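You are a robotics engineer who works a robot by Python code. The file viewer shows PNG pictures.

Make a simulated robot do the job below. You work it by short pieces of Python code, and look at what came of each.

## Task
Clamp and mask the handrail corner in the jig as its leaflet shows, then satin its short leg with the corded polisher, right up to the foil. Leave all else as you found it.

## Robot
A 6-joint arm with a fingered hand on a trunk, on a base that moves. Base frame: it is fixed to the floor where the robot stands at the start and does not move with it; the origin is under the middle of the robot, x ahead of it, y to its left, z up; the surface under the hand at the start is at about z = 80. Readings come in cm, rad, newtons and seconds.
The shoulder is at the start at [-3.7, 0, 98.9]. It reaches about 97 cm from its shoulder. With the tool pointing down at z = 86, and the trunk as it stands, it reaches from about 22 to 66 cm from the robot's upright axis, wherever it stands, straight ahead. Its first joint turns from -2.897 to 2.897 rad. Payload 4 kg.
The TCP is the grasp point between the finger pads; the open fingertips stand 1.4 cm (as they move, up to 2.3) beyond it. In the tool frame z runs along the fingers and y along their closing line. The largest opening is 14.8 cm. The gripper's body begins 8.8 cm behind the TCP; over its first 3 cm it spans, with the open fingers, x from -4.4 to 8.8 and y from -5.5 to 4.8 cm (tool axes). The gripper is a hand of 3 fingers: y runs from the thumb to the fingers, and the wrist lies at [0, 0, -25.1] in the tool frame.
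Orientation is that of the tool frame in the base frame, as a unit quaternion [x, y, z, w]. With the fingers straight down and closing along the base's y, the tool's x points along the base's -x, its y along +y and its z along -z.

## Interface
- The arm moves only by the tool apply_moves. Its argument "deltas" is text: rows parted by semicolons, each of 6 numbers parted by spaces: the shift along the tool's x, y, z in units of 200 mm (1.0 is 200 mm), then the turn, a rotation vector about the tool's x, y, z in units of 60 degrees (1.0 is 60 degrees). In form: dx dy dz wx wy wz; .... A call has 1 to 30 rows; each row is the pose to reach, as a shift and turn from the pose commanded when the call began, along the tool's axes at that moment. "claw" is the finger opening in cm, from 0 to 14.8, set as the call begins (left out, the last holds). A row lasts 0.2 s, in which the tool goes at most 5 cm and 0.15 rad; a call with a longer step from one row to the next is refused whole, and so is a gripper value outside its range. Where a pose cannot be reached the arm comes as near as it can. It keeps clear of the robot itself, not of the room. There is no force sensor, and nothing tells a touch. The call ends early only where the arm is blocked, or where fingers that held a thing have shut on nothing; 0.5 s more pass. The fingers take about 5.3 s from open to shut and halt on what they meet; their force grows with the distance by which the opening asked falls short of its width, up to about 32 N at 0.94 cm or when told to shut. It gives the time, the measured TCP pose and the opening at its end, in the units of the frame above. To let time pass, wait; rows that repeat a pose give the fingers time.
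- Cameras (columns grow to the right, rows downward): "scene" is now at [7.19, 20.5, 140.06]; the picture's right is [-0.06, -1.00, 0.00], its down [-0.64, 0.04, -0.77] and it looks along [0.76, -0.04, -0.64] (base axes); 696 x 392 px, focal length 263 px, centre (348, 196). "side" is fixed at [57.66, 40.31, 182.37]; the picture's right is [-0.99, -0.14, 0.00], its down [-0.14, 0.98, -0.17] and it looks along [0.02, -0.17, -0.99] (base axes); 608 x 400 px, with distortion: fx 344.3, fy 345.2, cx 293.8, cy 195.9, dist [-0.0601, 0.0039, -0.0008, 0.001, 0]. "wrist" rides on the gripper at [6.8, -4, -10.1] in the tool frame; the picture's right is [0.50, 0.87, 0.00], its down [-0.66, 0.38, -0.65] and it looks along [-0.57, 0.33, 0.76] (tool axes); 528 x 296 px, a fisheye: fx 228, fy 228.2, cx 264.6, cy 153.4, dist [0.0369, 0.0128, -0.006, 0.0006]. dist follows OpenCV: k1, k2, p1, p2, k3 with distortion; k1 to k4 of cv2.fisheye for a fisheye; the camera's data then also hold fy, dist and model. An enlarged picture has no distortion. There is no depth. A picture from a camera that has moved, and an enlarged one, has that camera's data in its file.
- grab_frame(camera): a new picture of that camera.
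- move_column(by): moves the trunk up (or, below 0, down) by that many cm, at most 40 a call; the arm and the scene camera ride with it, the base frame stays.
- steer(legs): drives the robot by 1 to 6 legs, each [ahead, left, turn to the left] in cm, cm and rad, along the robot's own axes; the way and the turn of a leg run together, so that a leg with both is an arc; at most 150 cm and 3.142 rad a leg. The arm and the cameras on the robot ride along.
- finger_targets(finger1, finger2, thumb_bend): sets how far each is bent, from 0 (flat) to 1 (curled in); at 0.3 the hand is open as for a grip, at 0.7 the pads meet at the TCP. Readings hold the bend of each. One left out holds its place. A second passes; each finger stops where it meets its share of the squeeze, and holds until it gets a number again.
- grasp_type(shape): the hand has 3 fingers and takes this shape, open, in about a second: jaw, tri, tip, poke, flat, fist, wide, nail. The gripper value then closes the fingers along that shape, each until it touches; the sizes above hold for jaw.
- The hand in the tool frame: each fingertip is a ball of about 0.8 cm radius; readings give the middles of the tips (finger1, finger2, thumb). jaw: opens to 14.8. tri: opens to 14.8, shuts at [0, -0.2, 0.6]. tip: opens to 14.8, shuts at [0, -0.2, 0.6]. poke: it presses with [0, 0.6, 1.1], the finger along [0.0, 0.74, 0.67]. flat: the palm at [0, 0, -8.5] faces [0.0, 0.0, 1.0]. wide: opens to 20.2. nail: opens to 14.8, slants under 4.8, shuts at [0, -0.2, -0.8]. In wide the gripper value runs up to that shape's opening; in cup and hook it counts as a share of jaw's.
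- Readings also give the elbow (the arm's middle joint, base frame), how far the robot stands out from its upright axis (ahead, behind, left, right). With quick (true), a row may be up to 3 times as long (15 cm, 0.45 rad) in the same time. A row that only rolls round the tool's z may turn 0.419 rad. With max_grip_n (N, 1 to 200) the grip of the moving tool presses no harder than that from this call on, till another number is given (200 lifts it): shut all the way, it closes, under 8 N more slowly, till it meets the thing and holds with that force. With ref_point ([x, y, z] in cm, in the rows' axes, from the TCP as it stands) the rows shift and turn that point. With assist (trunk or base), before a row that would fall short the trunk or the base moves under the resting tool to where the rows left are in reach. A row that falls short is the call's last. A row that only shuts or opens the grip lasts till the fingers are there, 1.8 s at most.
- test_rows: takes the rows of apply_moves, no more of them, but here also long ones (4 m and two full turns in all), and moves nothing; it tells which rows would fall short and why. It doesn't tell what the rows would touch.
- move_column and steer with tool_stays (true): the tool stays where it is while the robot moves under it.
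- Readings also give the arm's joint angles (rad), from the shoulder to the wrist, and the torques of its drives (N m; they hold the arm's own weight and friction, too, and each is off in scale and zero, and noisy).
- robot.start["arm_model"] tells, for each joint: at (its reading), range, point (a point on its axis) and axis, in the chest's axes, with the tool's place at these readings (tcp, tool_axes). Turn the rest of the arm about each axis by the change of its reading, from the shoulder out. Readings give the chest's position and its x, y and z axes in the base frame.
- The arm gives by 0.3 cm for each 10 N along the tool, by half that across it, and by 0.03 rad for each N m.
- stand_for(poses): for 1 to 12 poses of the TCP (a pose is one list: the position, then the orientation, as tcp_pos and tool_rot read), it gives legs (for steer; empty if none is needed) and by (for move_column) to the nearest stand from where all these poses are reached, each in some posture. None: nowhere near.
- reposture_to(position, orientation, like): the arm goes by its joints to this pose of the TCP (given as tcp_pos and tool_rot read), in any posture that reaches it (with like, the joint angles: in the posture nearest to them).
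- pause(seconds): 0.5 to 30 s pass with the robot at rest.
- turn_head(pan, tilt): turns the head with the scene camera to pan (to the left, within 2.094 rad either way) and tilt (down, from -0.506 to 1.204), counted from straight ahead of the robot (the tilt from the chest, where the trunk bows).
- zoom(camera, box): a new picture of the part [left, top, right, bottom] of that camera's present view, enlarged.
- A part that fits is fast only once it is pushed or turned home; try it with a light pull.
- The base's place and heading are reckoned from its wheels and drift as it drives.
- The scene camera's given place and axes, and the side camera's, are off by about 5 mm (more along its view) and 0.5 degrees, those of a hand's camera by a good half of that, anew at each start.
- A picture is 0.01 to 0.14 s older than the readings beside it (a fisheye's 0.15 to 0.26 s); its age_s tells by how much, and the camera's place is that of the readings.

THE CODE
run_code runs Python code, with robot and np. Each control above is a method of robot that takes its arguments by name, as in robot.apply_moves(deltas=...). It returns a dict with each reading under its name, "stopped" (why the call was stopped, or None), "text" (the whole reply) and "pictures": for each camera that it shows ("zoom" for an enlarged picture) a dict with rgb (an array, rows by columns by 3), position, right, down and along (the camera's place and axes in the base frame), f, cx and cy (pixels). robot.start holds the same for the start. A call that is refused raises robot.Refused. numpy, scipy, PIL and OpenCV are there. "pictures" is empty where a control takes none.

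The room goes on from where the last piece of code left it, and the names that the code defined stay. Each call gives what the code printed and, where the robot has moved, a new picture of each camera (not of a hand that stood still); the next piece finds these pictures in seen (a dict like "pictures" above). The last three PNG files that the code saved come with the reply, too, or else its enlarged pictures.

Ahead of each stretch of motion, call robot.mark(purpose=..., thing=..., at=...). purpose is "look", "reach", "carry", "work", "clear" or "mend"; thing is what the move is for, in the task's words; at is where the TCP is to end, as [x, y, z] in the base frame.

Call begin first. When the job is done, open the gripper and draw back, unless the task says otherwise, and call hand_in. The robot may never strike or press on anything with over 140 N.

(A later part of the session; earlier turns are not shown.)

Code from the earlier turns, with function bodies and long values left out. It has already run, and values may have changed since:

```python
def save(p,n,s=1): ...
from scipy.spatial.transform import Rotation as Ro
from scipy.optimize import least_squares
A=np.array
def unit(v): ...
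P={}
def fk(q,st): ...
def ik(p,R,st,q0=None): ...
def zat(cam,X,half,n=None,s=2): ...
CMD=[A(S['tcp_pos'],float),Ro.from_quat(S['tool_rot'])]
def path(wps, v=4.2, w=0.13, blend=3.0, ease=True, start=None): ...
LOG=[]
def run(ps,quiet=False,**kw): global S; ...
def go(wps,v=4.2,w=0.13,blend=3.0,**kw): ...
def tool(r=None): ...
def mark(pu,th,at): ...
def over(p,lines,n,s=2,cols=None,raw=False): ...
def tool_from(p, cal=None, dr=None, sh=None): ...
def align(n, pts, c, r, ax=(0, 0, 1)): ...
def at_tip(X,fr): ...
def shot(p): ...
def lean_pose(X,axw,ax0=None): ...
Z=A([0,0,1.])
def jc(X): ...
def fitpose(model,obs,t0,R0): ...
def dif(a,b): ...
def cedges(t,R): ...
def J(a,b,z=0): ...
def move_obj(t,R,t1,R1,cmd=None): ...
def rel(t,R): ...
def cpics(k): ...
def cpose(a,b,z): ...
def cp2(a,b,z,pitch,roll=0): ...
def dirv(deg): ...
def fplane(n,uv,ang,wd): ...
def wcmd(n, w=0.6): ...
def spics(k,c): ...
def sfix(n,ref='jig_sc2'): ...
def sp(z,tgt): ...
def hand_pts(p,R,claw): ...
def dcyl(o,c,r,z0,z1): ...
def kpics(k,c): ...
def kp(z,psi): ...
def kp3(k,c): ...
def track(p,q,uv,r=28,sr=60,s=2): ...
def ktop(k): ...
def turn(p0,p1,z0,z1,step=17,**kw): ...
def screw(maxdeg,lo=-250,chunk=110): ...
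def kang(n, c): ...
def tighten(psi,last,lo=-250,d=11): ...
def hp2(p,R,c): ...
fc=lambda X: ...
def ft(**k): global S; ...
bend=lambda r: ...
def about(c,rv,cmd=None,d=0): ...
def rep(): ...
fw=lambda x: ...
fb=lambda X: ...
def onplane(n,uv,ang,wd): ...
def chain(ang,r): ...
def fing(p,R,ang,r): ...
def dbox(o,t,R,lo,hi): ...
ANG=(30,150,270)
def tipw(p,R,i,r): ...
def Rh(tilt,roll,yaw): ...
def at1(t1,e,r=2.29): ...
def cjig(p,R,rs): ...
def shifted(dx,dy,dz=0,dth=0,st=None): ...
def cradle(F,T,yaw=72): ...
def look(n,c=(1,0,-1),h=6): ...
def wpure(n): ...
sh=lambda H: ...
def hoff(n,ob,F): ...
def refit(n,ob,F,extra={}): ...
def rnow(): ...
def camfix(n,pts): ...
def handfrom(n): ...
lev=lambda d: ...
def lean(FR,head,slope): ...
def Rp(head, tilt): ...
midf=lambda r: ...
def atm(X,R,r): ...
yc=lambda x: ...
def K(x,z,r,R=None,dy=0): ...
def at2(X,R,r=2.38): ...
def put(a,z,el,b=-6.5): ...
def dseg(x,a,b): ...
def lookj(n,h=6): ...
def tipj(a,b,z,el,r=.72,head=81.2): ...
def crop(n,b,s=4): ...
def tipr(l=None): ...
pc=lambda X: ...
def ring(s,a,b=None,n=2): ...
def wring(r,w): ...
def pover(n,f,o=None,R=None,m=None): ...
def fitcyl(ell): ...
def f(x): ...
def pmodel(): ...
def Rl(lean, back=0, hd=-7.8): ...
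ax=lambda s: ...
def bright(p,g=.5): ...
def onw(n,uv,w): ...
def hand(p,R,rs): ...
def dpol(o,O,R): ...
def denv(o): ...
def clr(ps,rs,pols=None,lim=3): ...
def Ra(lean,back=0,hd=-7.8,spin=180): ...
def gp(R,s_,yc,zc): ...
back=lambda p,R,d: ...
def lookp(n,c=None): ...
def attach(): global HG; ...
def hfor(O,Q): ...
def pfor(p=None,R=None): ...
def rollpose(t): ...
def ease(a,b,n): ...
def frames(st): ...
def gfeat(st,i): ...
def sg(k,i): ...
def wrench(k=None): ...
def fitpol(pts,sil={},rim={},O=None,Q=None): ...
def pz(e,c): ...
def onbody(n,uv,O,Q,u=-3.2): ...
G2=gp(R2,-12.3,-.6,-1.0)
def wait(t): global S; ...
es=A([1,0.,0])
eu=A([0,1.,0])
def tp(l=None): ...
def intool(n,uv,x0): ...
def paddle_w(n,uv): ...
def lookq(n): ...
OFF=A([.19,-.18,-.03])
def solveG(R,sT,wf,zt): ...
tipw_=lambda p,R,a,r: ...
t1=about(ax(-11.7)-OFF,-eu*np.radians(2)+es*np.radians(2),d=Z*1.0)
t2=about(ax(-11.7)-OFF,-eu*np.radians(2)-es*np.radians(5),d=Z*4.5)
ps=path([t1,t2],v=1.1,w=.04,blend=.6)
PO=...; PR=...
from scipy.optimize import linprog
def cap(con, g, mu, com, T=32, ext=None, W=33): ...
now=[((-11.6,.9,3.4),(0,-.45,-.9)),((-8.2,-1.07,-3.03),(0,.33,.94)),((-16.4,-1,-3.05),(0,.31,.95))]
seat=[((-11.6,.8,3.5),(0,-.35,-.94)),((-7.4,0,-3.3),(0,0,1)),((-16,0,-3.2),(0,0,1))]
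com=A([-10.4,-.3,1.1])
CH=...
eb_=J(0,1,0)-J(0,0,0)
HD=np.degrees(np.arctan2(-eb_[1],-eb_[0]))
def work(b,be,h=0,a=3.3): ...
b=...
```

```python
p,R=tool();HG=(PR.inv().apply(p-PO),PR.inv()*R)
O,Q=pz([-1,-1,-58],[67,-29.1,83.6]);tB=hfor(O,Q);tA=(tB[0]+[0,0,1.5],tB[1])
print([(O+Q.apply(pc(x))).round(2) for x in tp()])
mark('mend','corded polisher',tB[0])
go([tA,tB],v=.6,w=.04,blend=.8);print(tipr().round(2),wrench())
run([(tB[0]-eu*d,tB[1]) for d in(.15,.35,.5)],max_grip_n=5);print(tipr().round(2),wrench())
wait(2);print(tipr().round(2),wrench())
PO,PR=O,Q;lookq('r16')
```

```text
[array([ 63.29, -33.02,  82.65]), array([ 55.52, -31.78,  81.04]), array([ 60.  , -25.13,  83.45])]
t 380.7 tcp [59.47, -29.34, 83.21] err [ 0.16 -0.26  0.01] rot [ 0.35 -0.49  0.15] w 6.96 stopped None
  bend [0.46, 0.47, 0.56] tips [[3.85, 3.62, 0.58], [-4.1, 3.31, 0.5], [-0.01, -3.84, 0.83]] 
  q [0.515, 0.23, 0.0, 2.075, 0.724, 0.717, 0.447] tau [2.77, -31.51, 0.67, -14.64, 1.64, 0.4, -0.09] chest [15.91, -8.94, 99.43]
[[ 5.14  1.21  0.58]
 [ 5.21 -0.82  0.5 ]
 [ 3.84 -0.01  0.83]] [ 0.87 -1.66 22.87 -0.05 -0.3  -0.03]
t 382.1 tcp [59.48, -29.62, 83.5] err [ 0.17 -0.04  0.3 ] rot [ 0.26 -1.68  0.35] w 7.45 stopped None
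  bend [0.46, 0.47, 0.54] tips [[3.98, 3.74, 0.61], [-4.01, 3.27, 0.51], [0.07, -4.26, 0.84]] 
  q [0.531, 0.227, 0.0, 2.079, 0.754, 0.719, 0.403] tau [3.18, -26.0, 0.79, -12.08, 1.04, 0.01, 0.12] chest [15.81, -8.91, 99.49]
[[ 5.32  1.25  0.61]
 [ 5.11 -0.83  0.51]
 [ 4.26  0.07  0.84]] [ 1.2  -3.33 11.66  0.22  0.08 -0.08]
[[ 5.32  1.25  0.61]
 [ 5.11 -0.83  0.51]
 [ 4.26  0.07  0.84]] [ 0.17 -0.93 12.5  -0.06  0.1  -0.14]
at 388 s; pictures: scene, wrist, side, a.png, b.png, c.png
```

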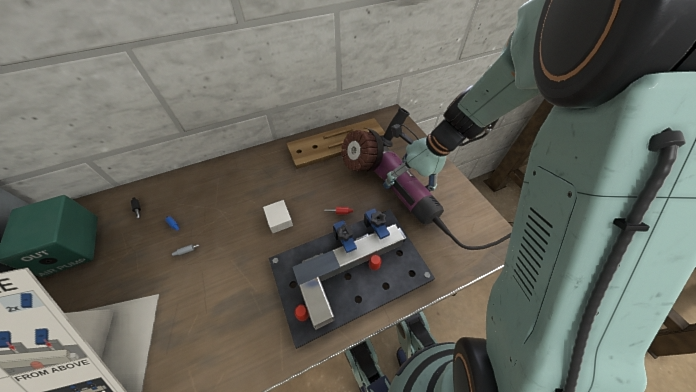

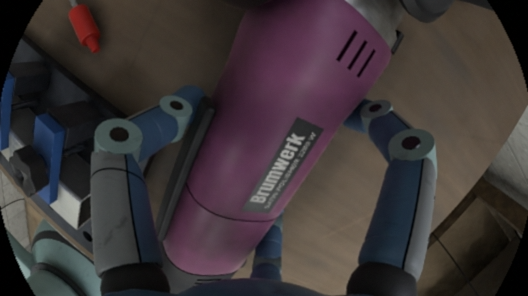

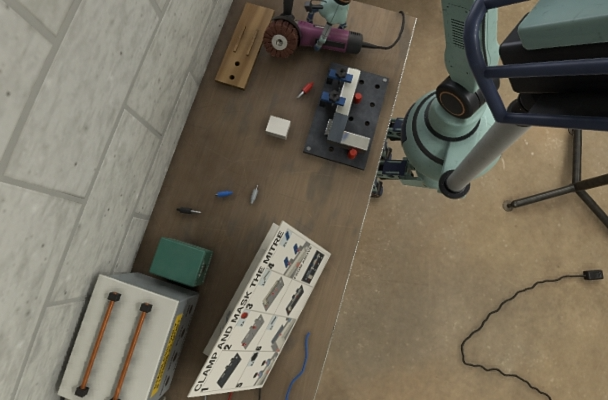

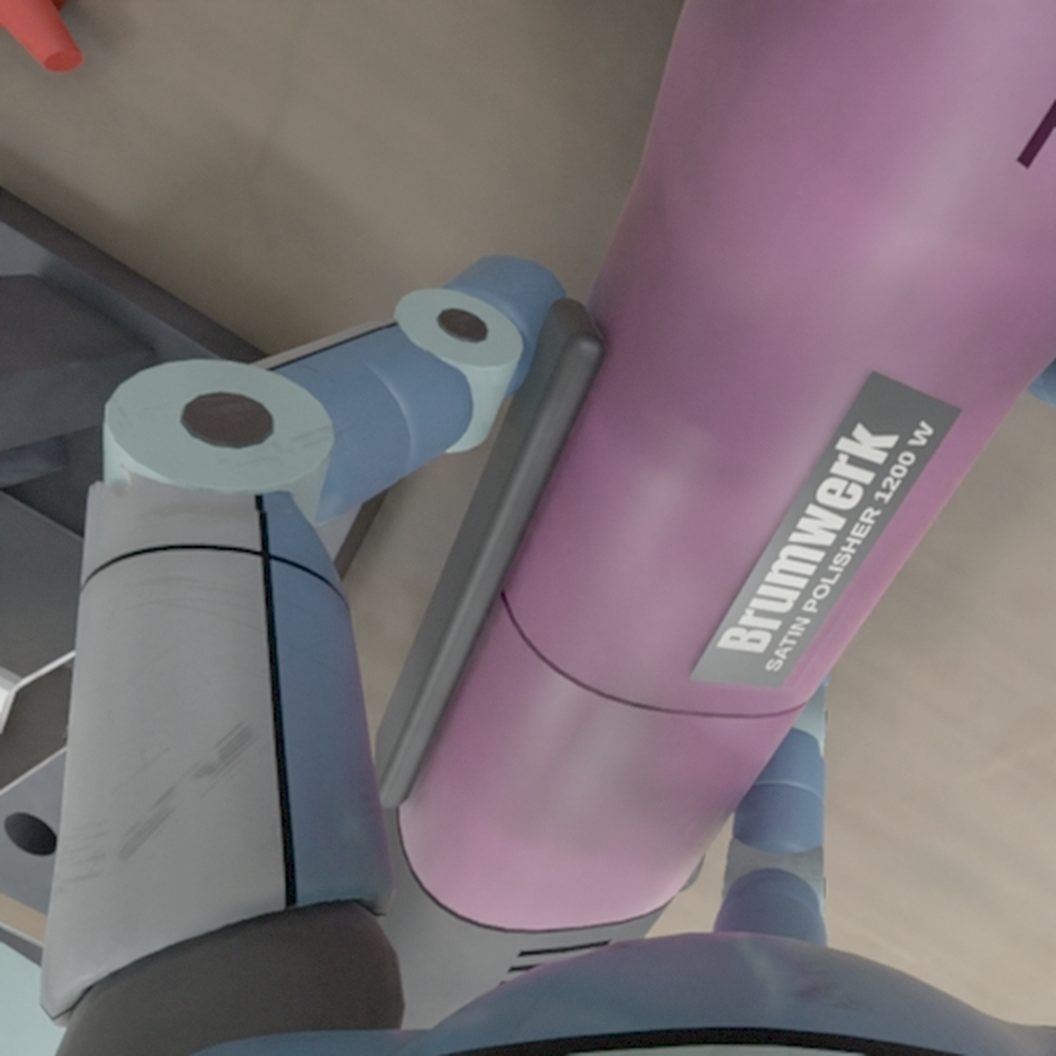

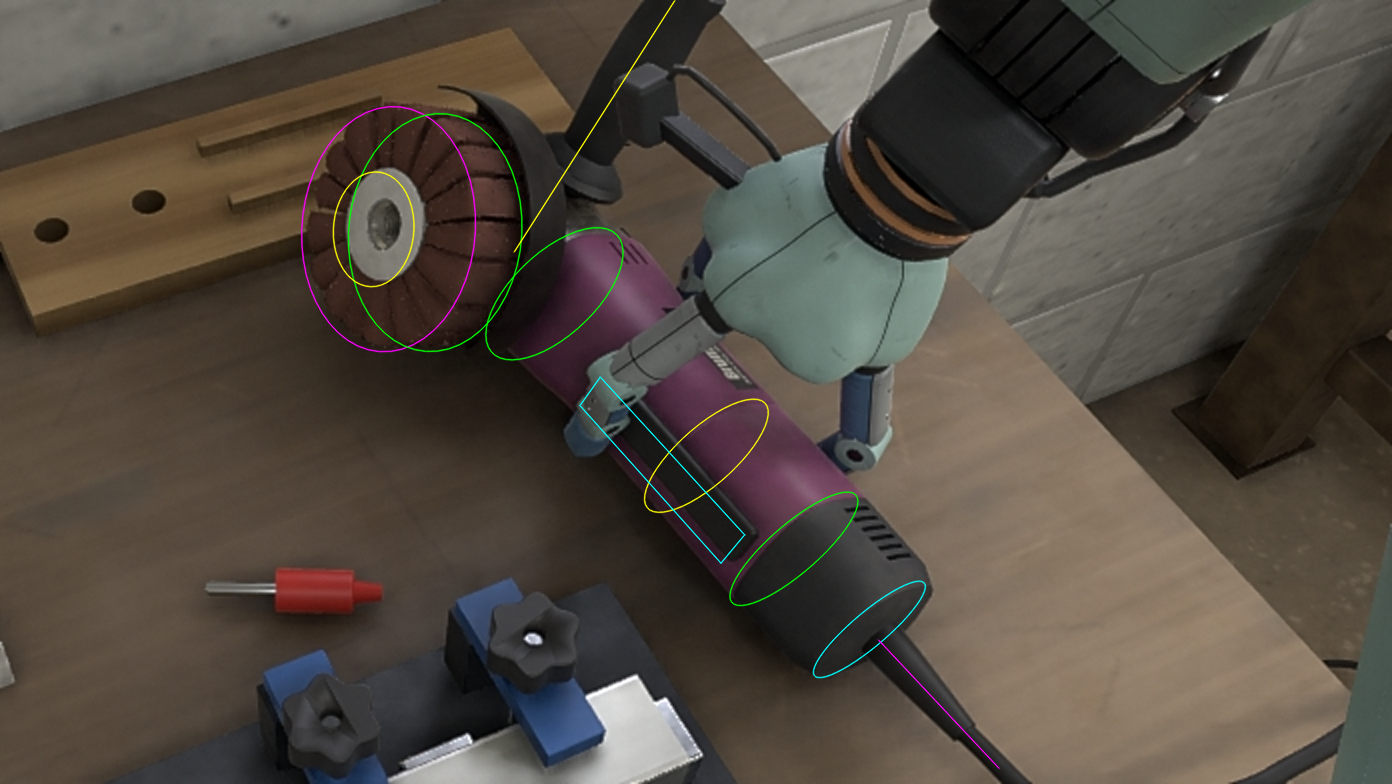

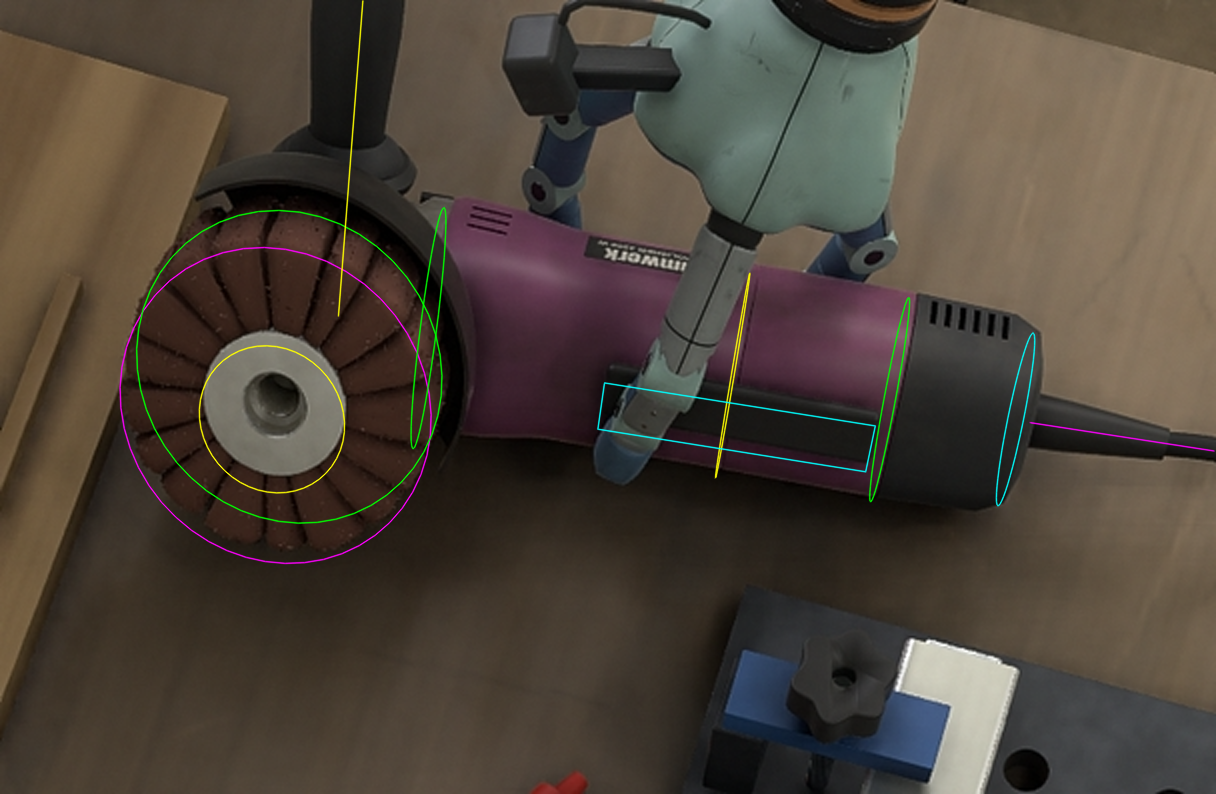

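```python
print(tp().round(2))
ft(finger1=bend(8.0),finger2=bend(6.9),thumb_bend=bend(4.5));print(tipr().round(2),wrench(),tp().round(2))
lookq('r17')
```

```text
[[ 63.22 -33.66  83.01]
 [ 55.59 -32.19  81.09]
 [ 60.04 -25.38  83.78]]
t 391.0 tcp [59.53, -29.51, 83.37] err [0.22 0.07 0.17] rot [0.18 0.35 0.  ] w 8.94 stopped None
  bend [0.42, 0.42, 0.44] tips [[4.48, 3.98, 0.61], [-4.76, 3.71, 0.39], [0.06, -5.53, 0.75]] 
  q [0.517, 0.239, 0.0, 2.056, 0.698, 0.731, 0.473] tau [3.63, -18.78, 0.88, -7.62, -0.18, -0.78, -0.07] chest [15.78, -8.86, 99.49]
[[ 5.87  1.21  0.61]
 [ 5.98 -0.83  0.39]
 [ 5.53  0.06  0.75]] [-0.42 -5.11 -5.73  0.34 -0.31  0.07] [[ 63.71 -33.81  82.82]
 [ 54.77 -32.36  80.96]
 [ 60.19 -24.01  84.08]]
at 391 s; pictures: scene, wrist, side, a.png, b.png, c.png
```

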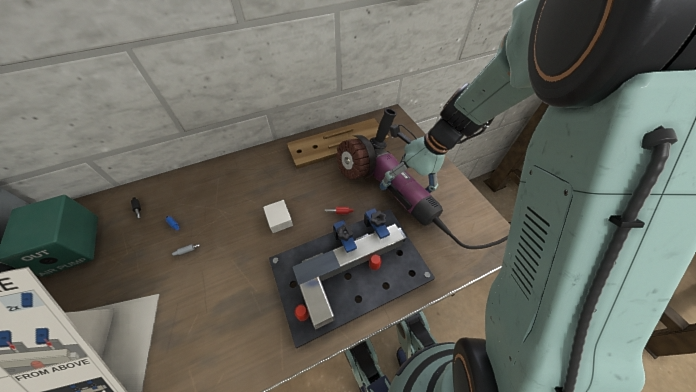

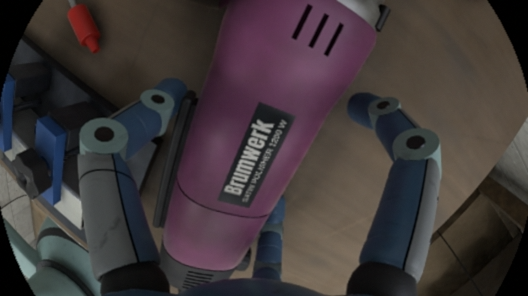

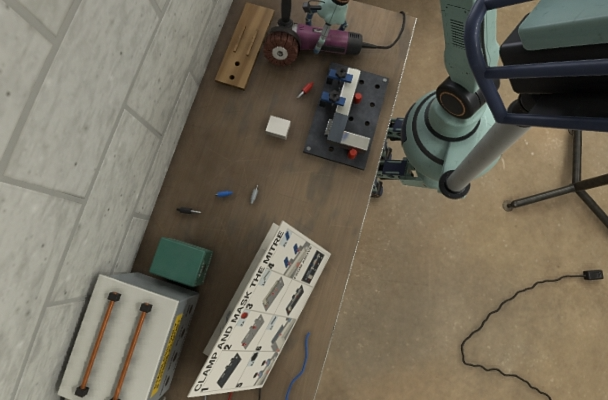

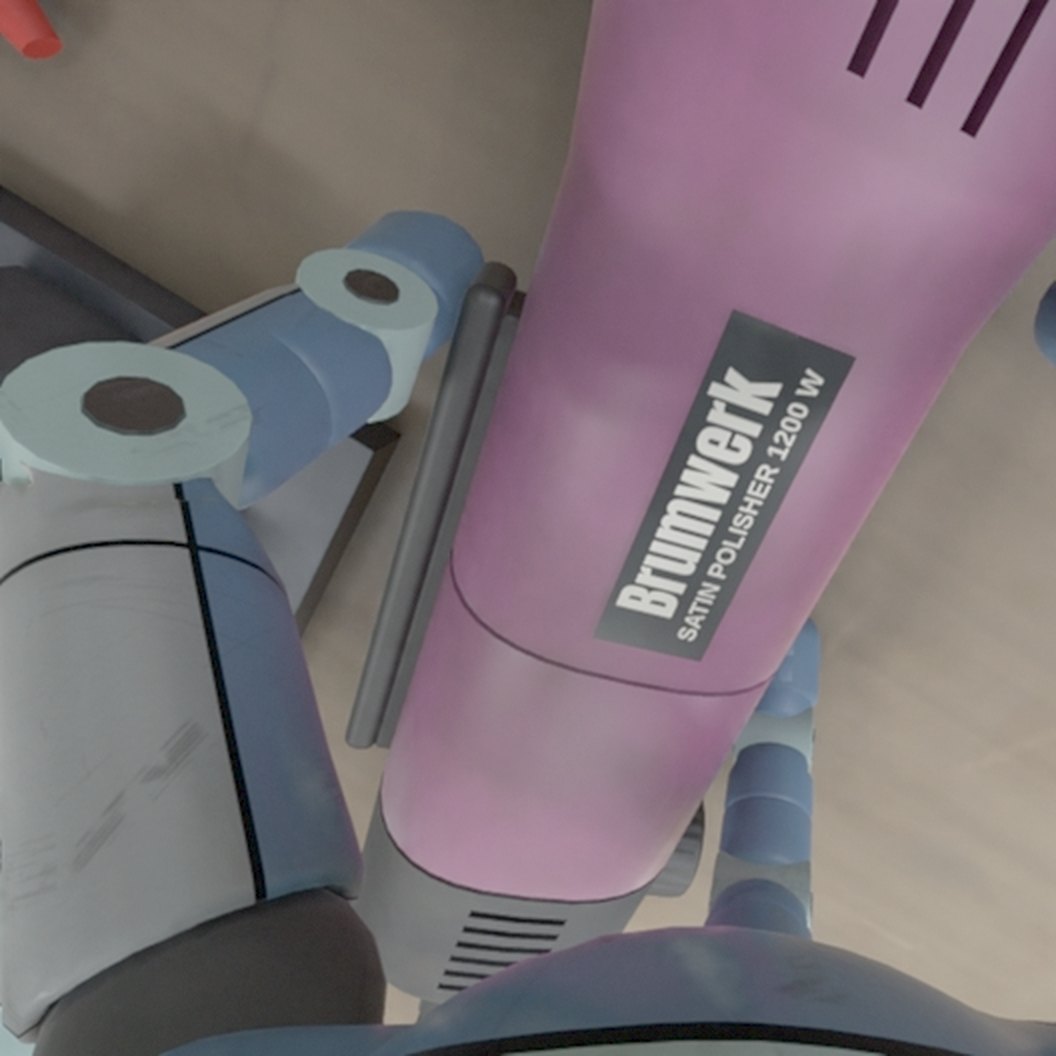

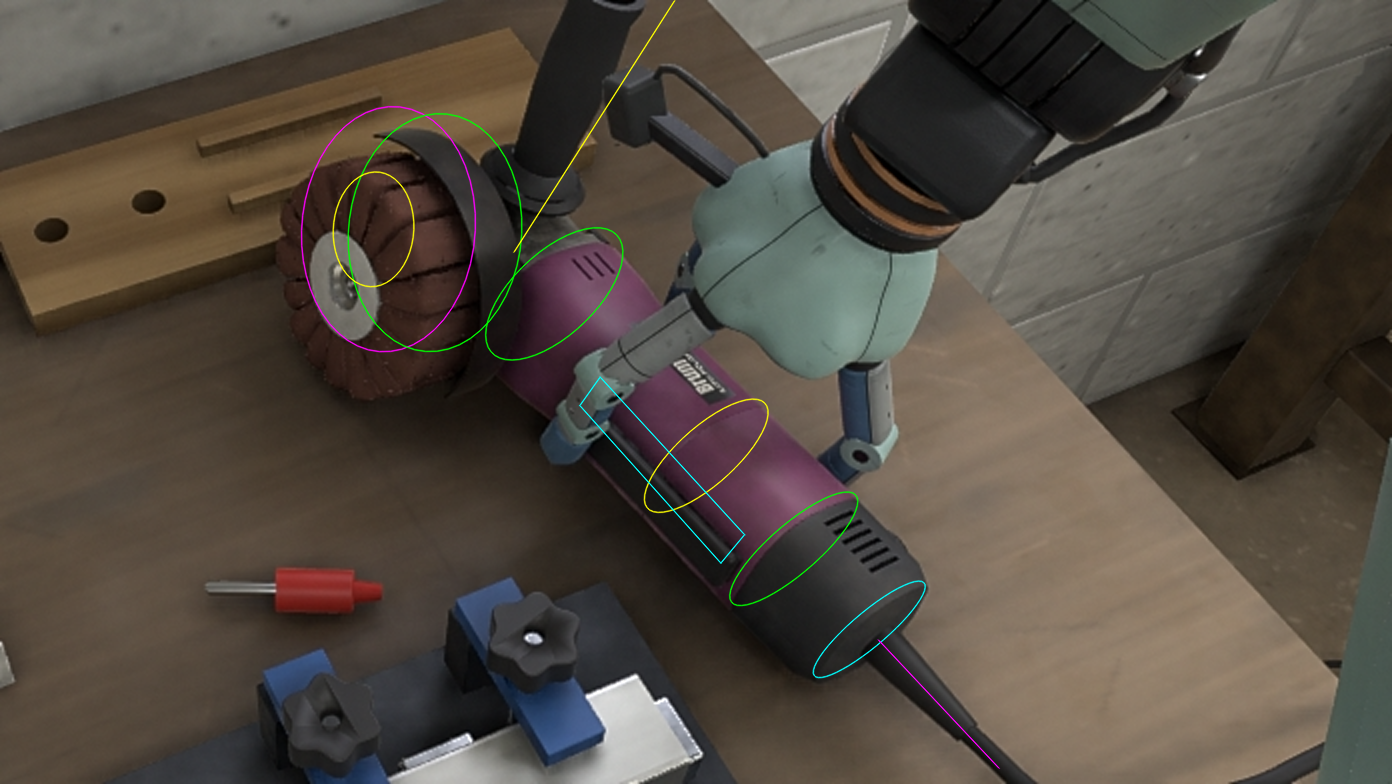

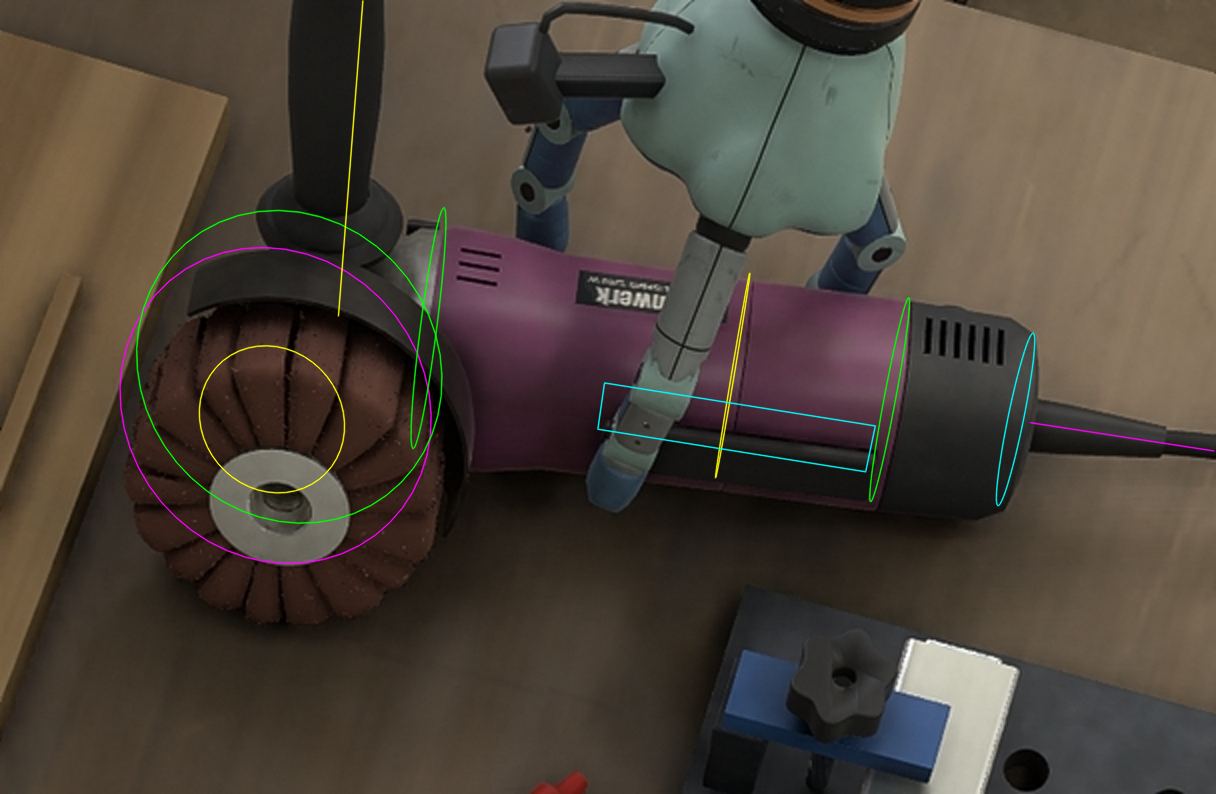

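```python
PO,PR=fitpol({'r17d':{'hub':(279,507),'RR':(872,459),'RL':(866,500),'bFB':(580,270),'bFT':(576,303)},
 'r17s':{'hub':(345,285),'bRB':(735,394),'bRT':(701,404)},
 'r17':{'bFT':(734,310),'bFB':(856,357),'bRT':(595,636),'bRB':(700,661),'FR':(467,293),'RR':(347,740)}},
 {'r17d':[(911,302),(877,510),(751,279)],'r17':[(770,680),(962,352),(451,556),(384,785)]},
 {'r17d':[(208,501),(350,513),(273,449),(285,566)]})
def solveG(R,sT,wf,zt,r):
    def f(p):
        T=[tipw_(p,R,a,r) for a in ANG];return [pc(tipw_(p,R,270,4))[0]-sT,(pc(T[0])[2]+pc(T[1])[2])/2-wf,(T[0][2]+T[1][2])/2-zt]
    return least_squares(f,G2).x
hd=PR.as_euler('ZYX',degrees=True)[0]
R4=Ra(11,0,hd-2.0);G4=solveG(R4,-11.25,-4.36,81.0,7.5);print(G4,[pc(tipw_(G4,R4,a,r)).round(2) for a,r in zip(ANG,(7.5,7.5,4.6))]);clr([(G4,R4)],[7.5]*3)
mark('mend','corded polisher',G4)
ps=path([(CMD[0]+[0,.15,.7],CMD[1]),(G4-OFF+[0,-.5,1.0],R4),(G4-OFF,R4)],v=.5,w=.04,blend=.5)
run(ps,claw=13.4,max_grip_n=200);print(tipr().round(2),wrench(),[pc(x).round(2).tolist() for x in tp()],tp()[:,2])
lookq('r18')
```

```text
fit [ 71.48 -28.31  83.76] [  1.7  -2.2 -73.8] sd 0.08 max 0.21
[ 60.14 -28.95  82.3 ] [array([-5.08,  1.33, -4.65]), array([-18.06,   0.99,  -4.07]), array([-11.23,   1.93,   3.95])]
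f1-body -0.30@0; f1-handle 2.46@0; f1-table 0.28@0; f2-body -0.26@0; f2-table 0.28@0; th-body 2.42@0; th-pad 1.77@0; th-table 2.43@0; cam-guard 2.22@0; cam-handle 1.92@0;
t 394.3 tcp [60.24, -28.81, 82.33] err [ 0.29 -0.04 -0.  ] rot [ 0.36 -0.08 -0.05] w 13.36 stopped None
  bend [0.34, 0.34, 0.34] tips [[6.53, 3.81, 0.56], [-6.49, 3.79, 0.57], [0.01, -7.48, 0.55]] 
  q [0.394, 0.328, 0.0, 1.88, 0.323, 0.876, 0.805] tau [1.73, -24.0, 0.61, -7.63, 0.18, 0.29, -0.05] chest [15.79, -8.91, 99.49]
[[ 7.56  0.03  0.56]
 [ 7.52 -0.04  0.57]
 [ 7.48  0.01  0.55]] [-1.29 -0.02 -0.24  0.07 -0.41 -0.05] [[-4.95, 1.32, -4.57], [-17.95, 1.01, -3.97], [-10.99, 2.11, 6.96]] [81.04 81.02 83.26]
at 394 s; pictures: scene, wrist, side, a.png, b.png, c.png
```

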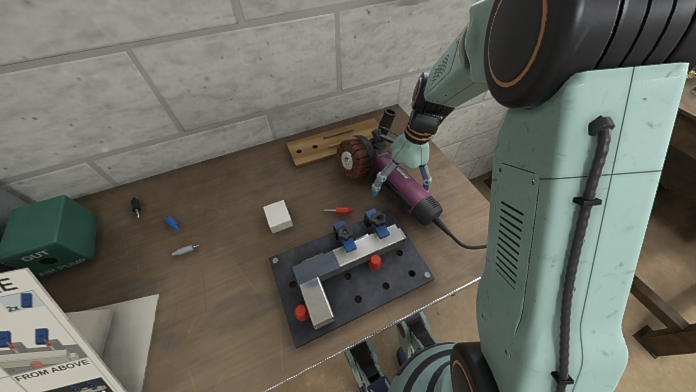

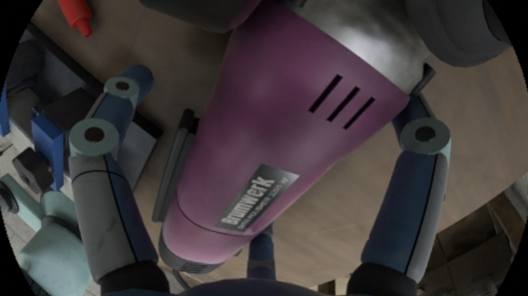

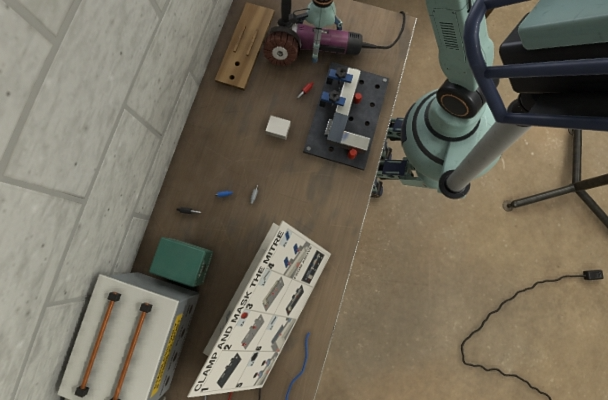

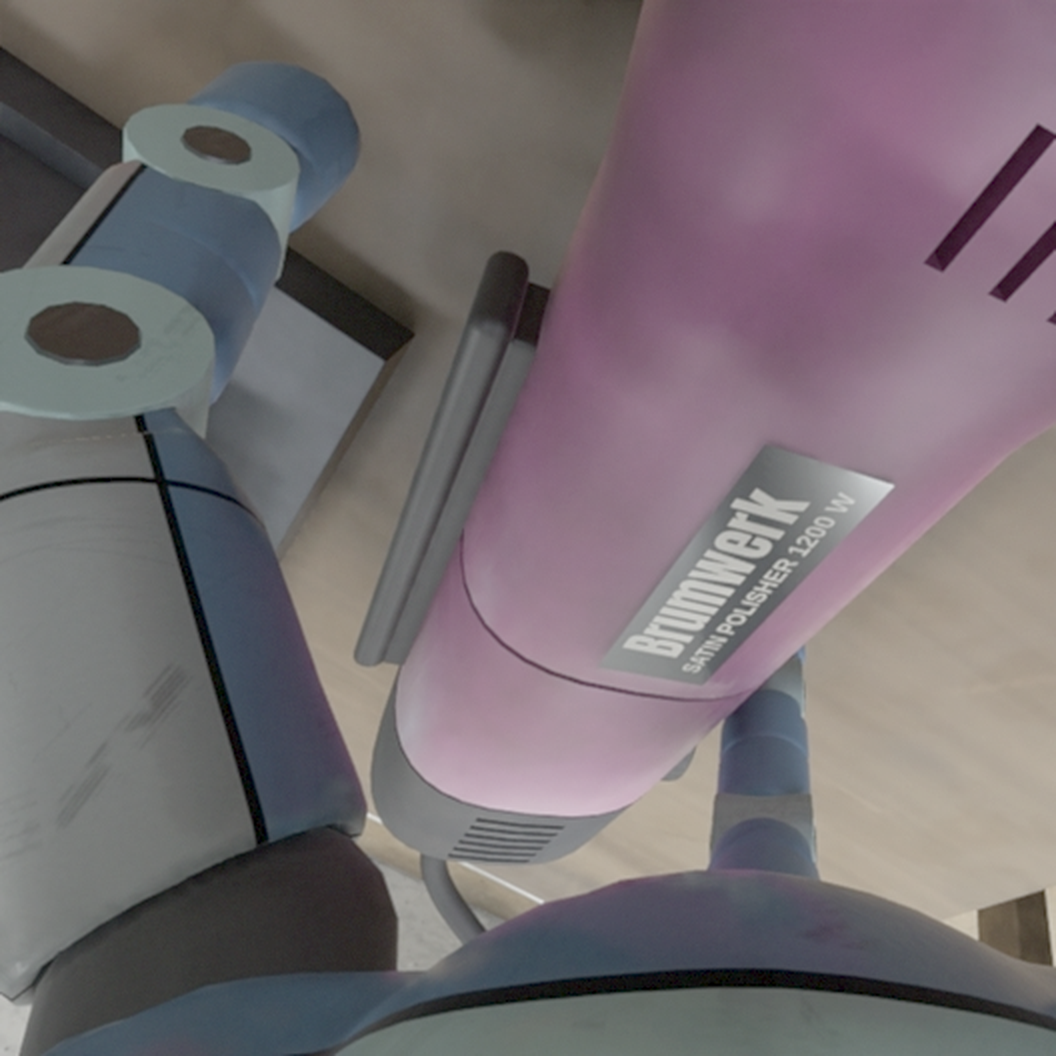

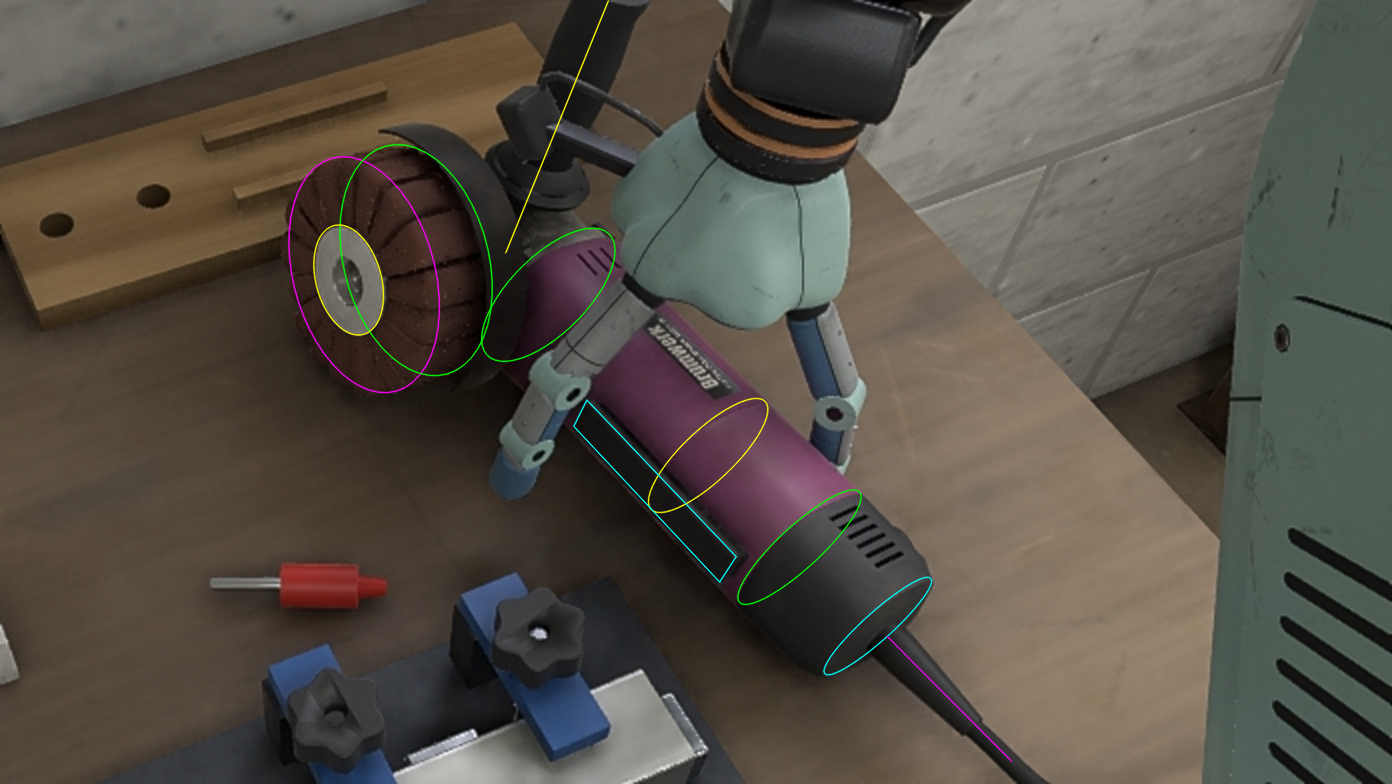

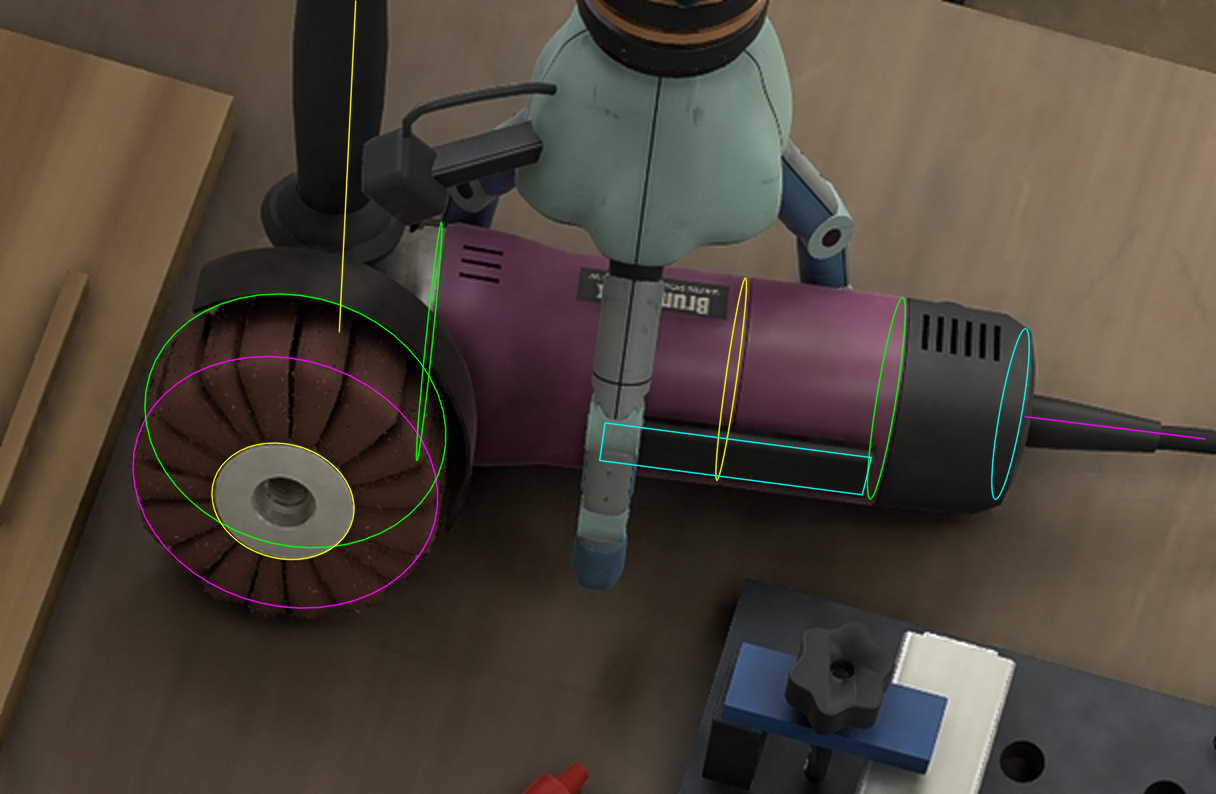

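```python
p,R=tool()
for uv,u in(((500,253),.7),((475,322),-.7),((531,283),.6),((520,340),-.6)):
    x=onbody('r18',uv,PO,PR,u);t_,R_=tool_from(P['r18']);R_=R_ if isinstance(R_,Ro) else Ro.from_matrix(R_)
    print(x.round(2),R_.inv().apply(PO+PR.apply(x)-t_).round(2))
a=zat('side',PO+PR.apply([-11,1,5]),3.5,'a.png');P['r18z']=a
over(a,[A([tipw_(p,R,270,r) for r in(7.5,3.5)]),A([PO+PR.apply([-10.66,.8,w]) for w in(3.9,7.5)])],'a.png')
```

```text
[-10.75   0.7    4.04] [ 0.5  -4.41 -0.63]
[-10.88  -0.7    4.06] [ 0.34 -4.3  -2.02]
[-10.99   0.6    3.53] [ 0.29 -3.89 -0.68]
[-11.02  -0.6    3.47] [ 0.22 -3.72 -1.86]
at 394 s; pictures: a.png
```

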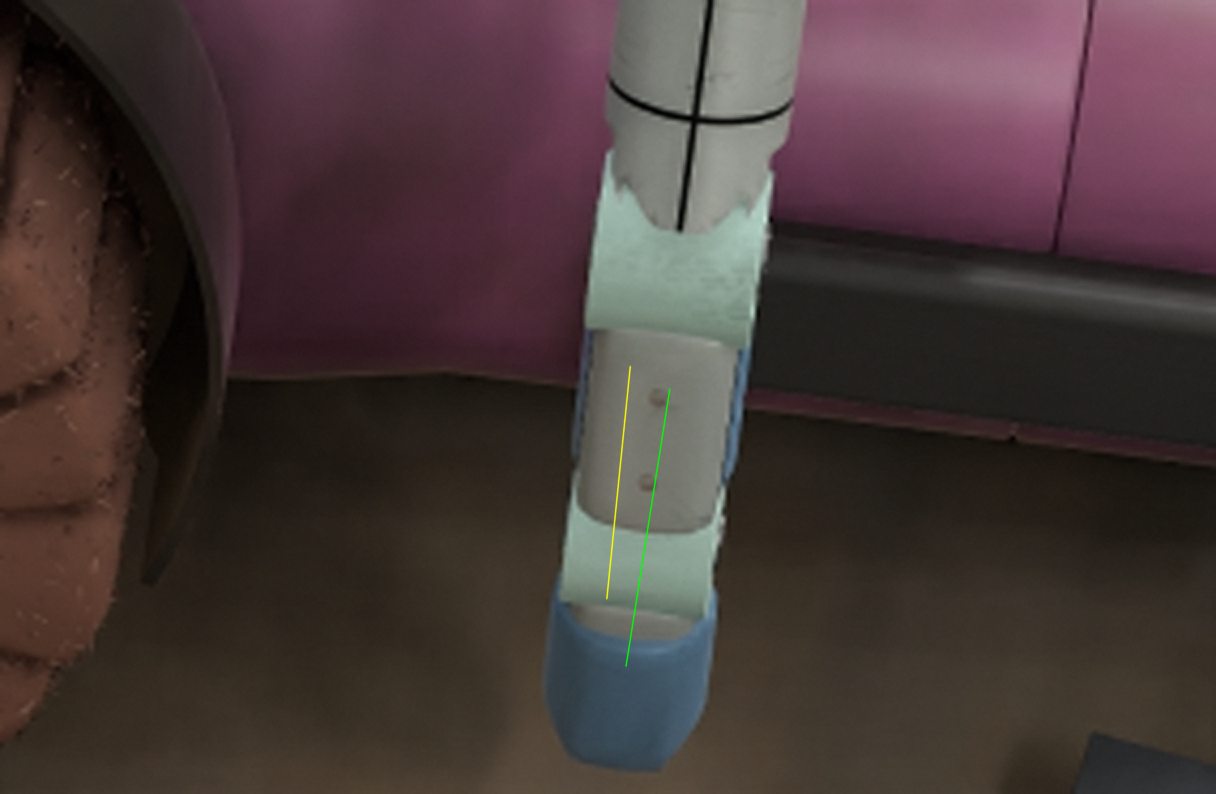

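```python
run([(CMD[0]+[-.2,0,-.08],R4)],quiet=True)
p,R=tool();HG=(PR.inv().apply(p-PO),PR.inv()*R);T=tp()
t0=about((T[0]+T[1])/2-OFF,es*np.radians(4),d=Z*.05)
t1=about(ax(-11.3)-OFF,-eu*np.radians(1.5),cmd=t0,d=Z*1.6)
t2=about(ax(-11.3)-OFF,-eu*np.radians(1.0)-es*np.radians(4),cmd=t0,d=Z*3.5)
ps=[t0]*6+path([t1,t2],v=.5,w=.02,blend=.5,start=t0)
mark('carry','corded polisher',t2[0])
ft(finger1=bend(6.2),finger2=bend(6.2),thumb_bend=bend(2.0));b=tipr()
if b[2,2]>.2: run(ps);PO,PR=pfor()
print(b.round(2),tipr().round(2),[wrench(len(LOG)-k) for k in (2,1)])
lookq('r19')
```

```text
t 396.3 tcp [59.9, -28.89, 82.23] err [ 0.15 -0.12 -0.02] rot [ 0.25 -0.08 -0.05] w 7.59 stopped None
  bend [0.39, 0.4, 0.59] tips [[5.59, 3.58, 0.54], [-5.44, 3.63, 0.52], [-0.03, -3.56, 1.03]] 
  q [0.396, 0.323, 0.0, 1.89, 0.323, 0.869, 0.799] tau [2.13, -23.48, 0.86, -8.39, -0.04, 0.08, 0.03] chest [15.78, -8.88, 99.49]
t 400.7 tcp [59.97, -28.99, 85.96] err [ 0.2  -0.06 -0.11] rot [0.25 0.07 0.3 ] w 7.91 stopped None
  bend [0.38, 0.39, 0.6] tips [[5.56, 4.06, 0.39], [-5.63, 3.54, 0.48], [-0.01, -3.47, 1.0]] 
  q [0.412, 0.255, 0.0, 1.871, 0.316, 0.948, 0.806] tau [2.5, -39.81, 0.92, -17.86, 1.29, 0.53, -0.13] chest [15.83, -9.1, 99.51]
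[[ 6.63  0.31  0.54]
 [ 6.53 -0.42  0.52]
 [ 3.56 -0.03  1.03]] [[ 6.85  0.74  0.39]
 [ 6.65 -0.25  0.48]
 [ 3.47 -0.01  1.  ]] [array([ 0.45, -1.54, -0.45,  0.06,  0.14, -0.04]), array([-0.67,  0.35, 34.69, -0.54, -0.91, -0.07])]
at 404 s; pictures: scene, wrist, side, a.png, b.png, c.png
```

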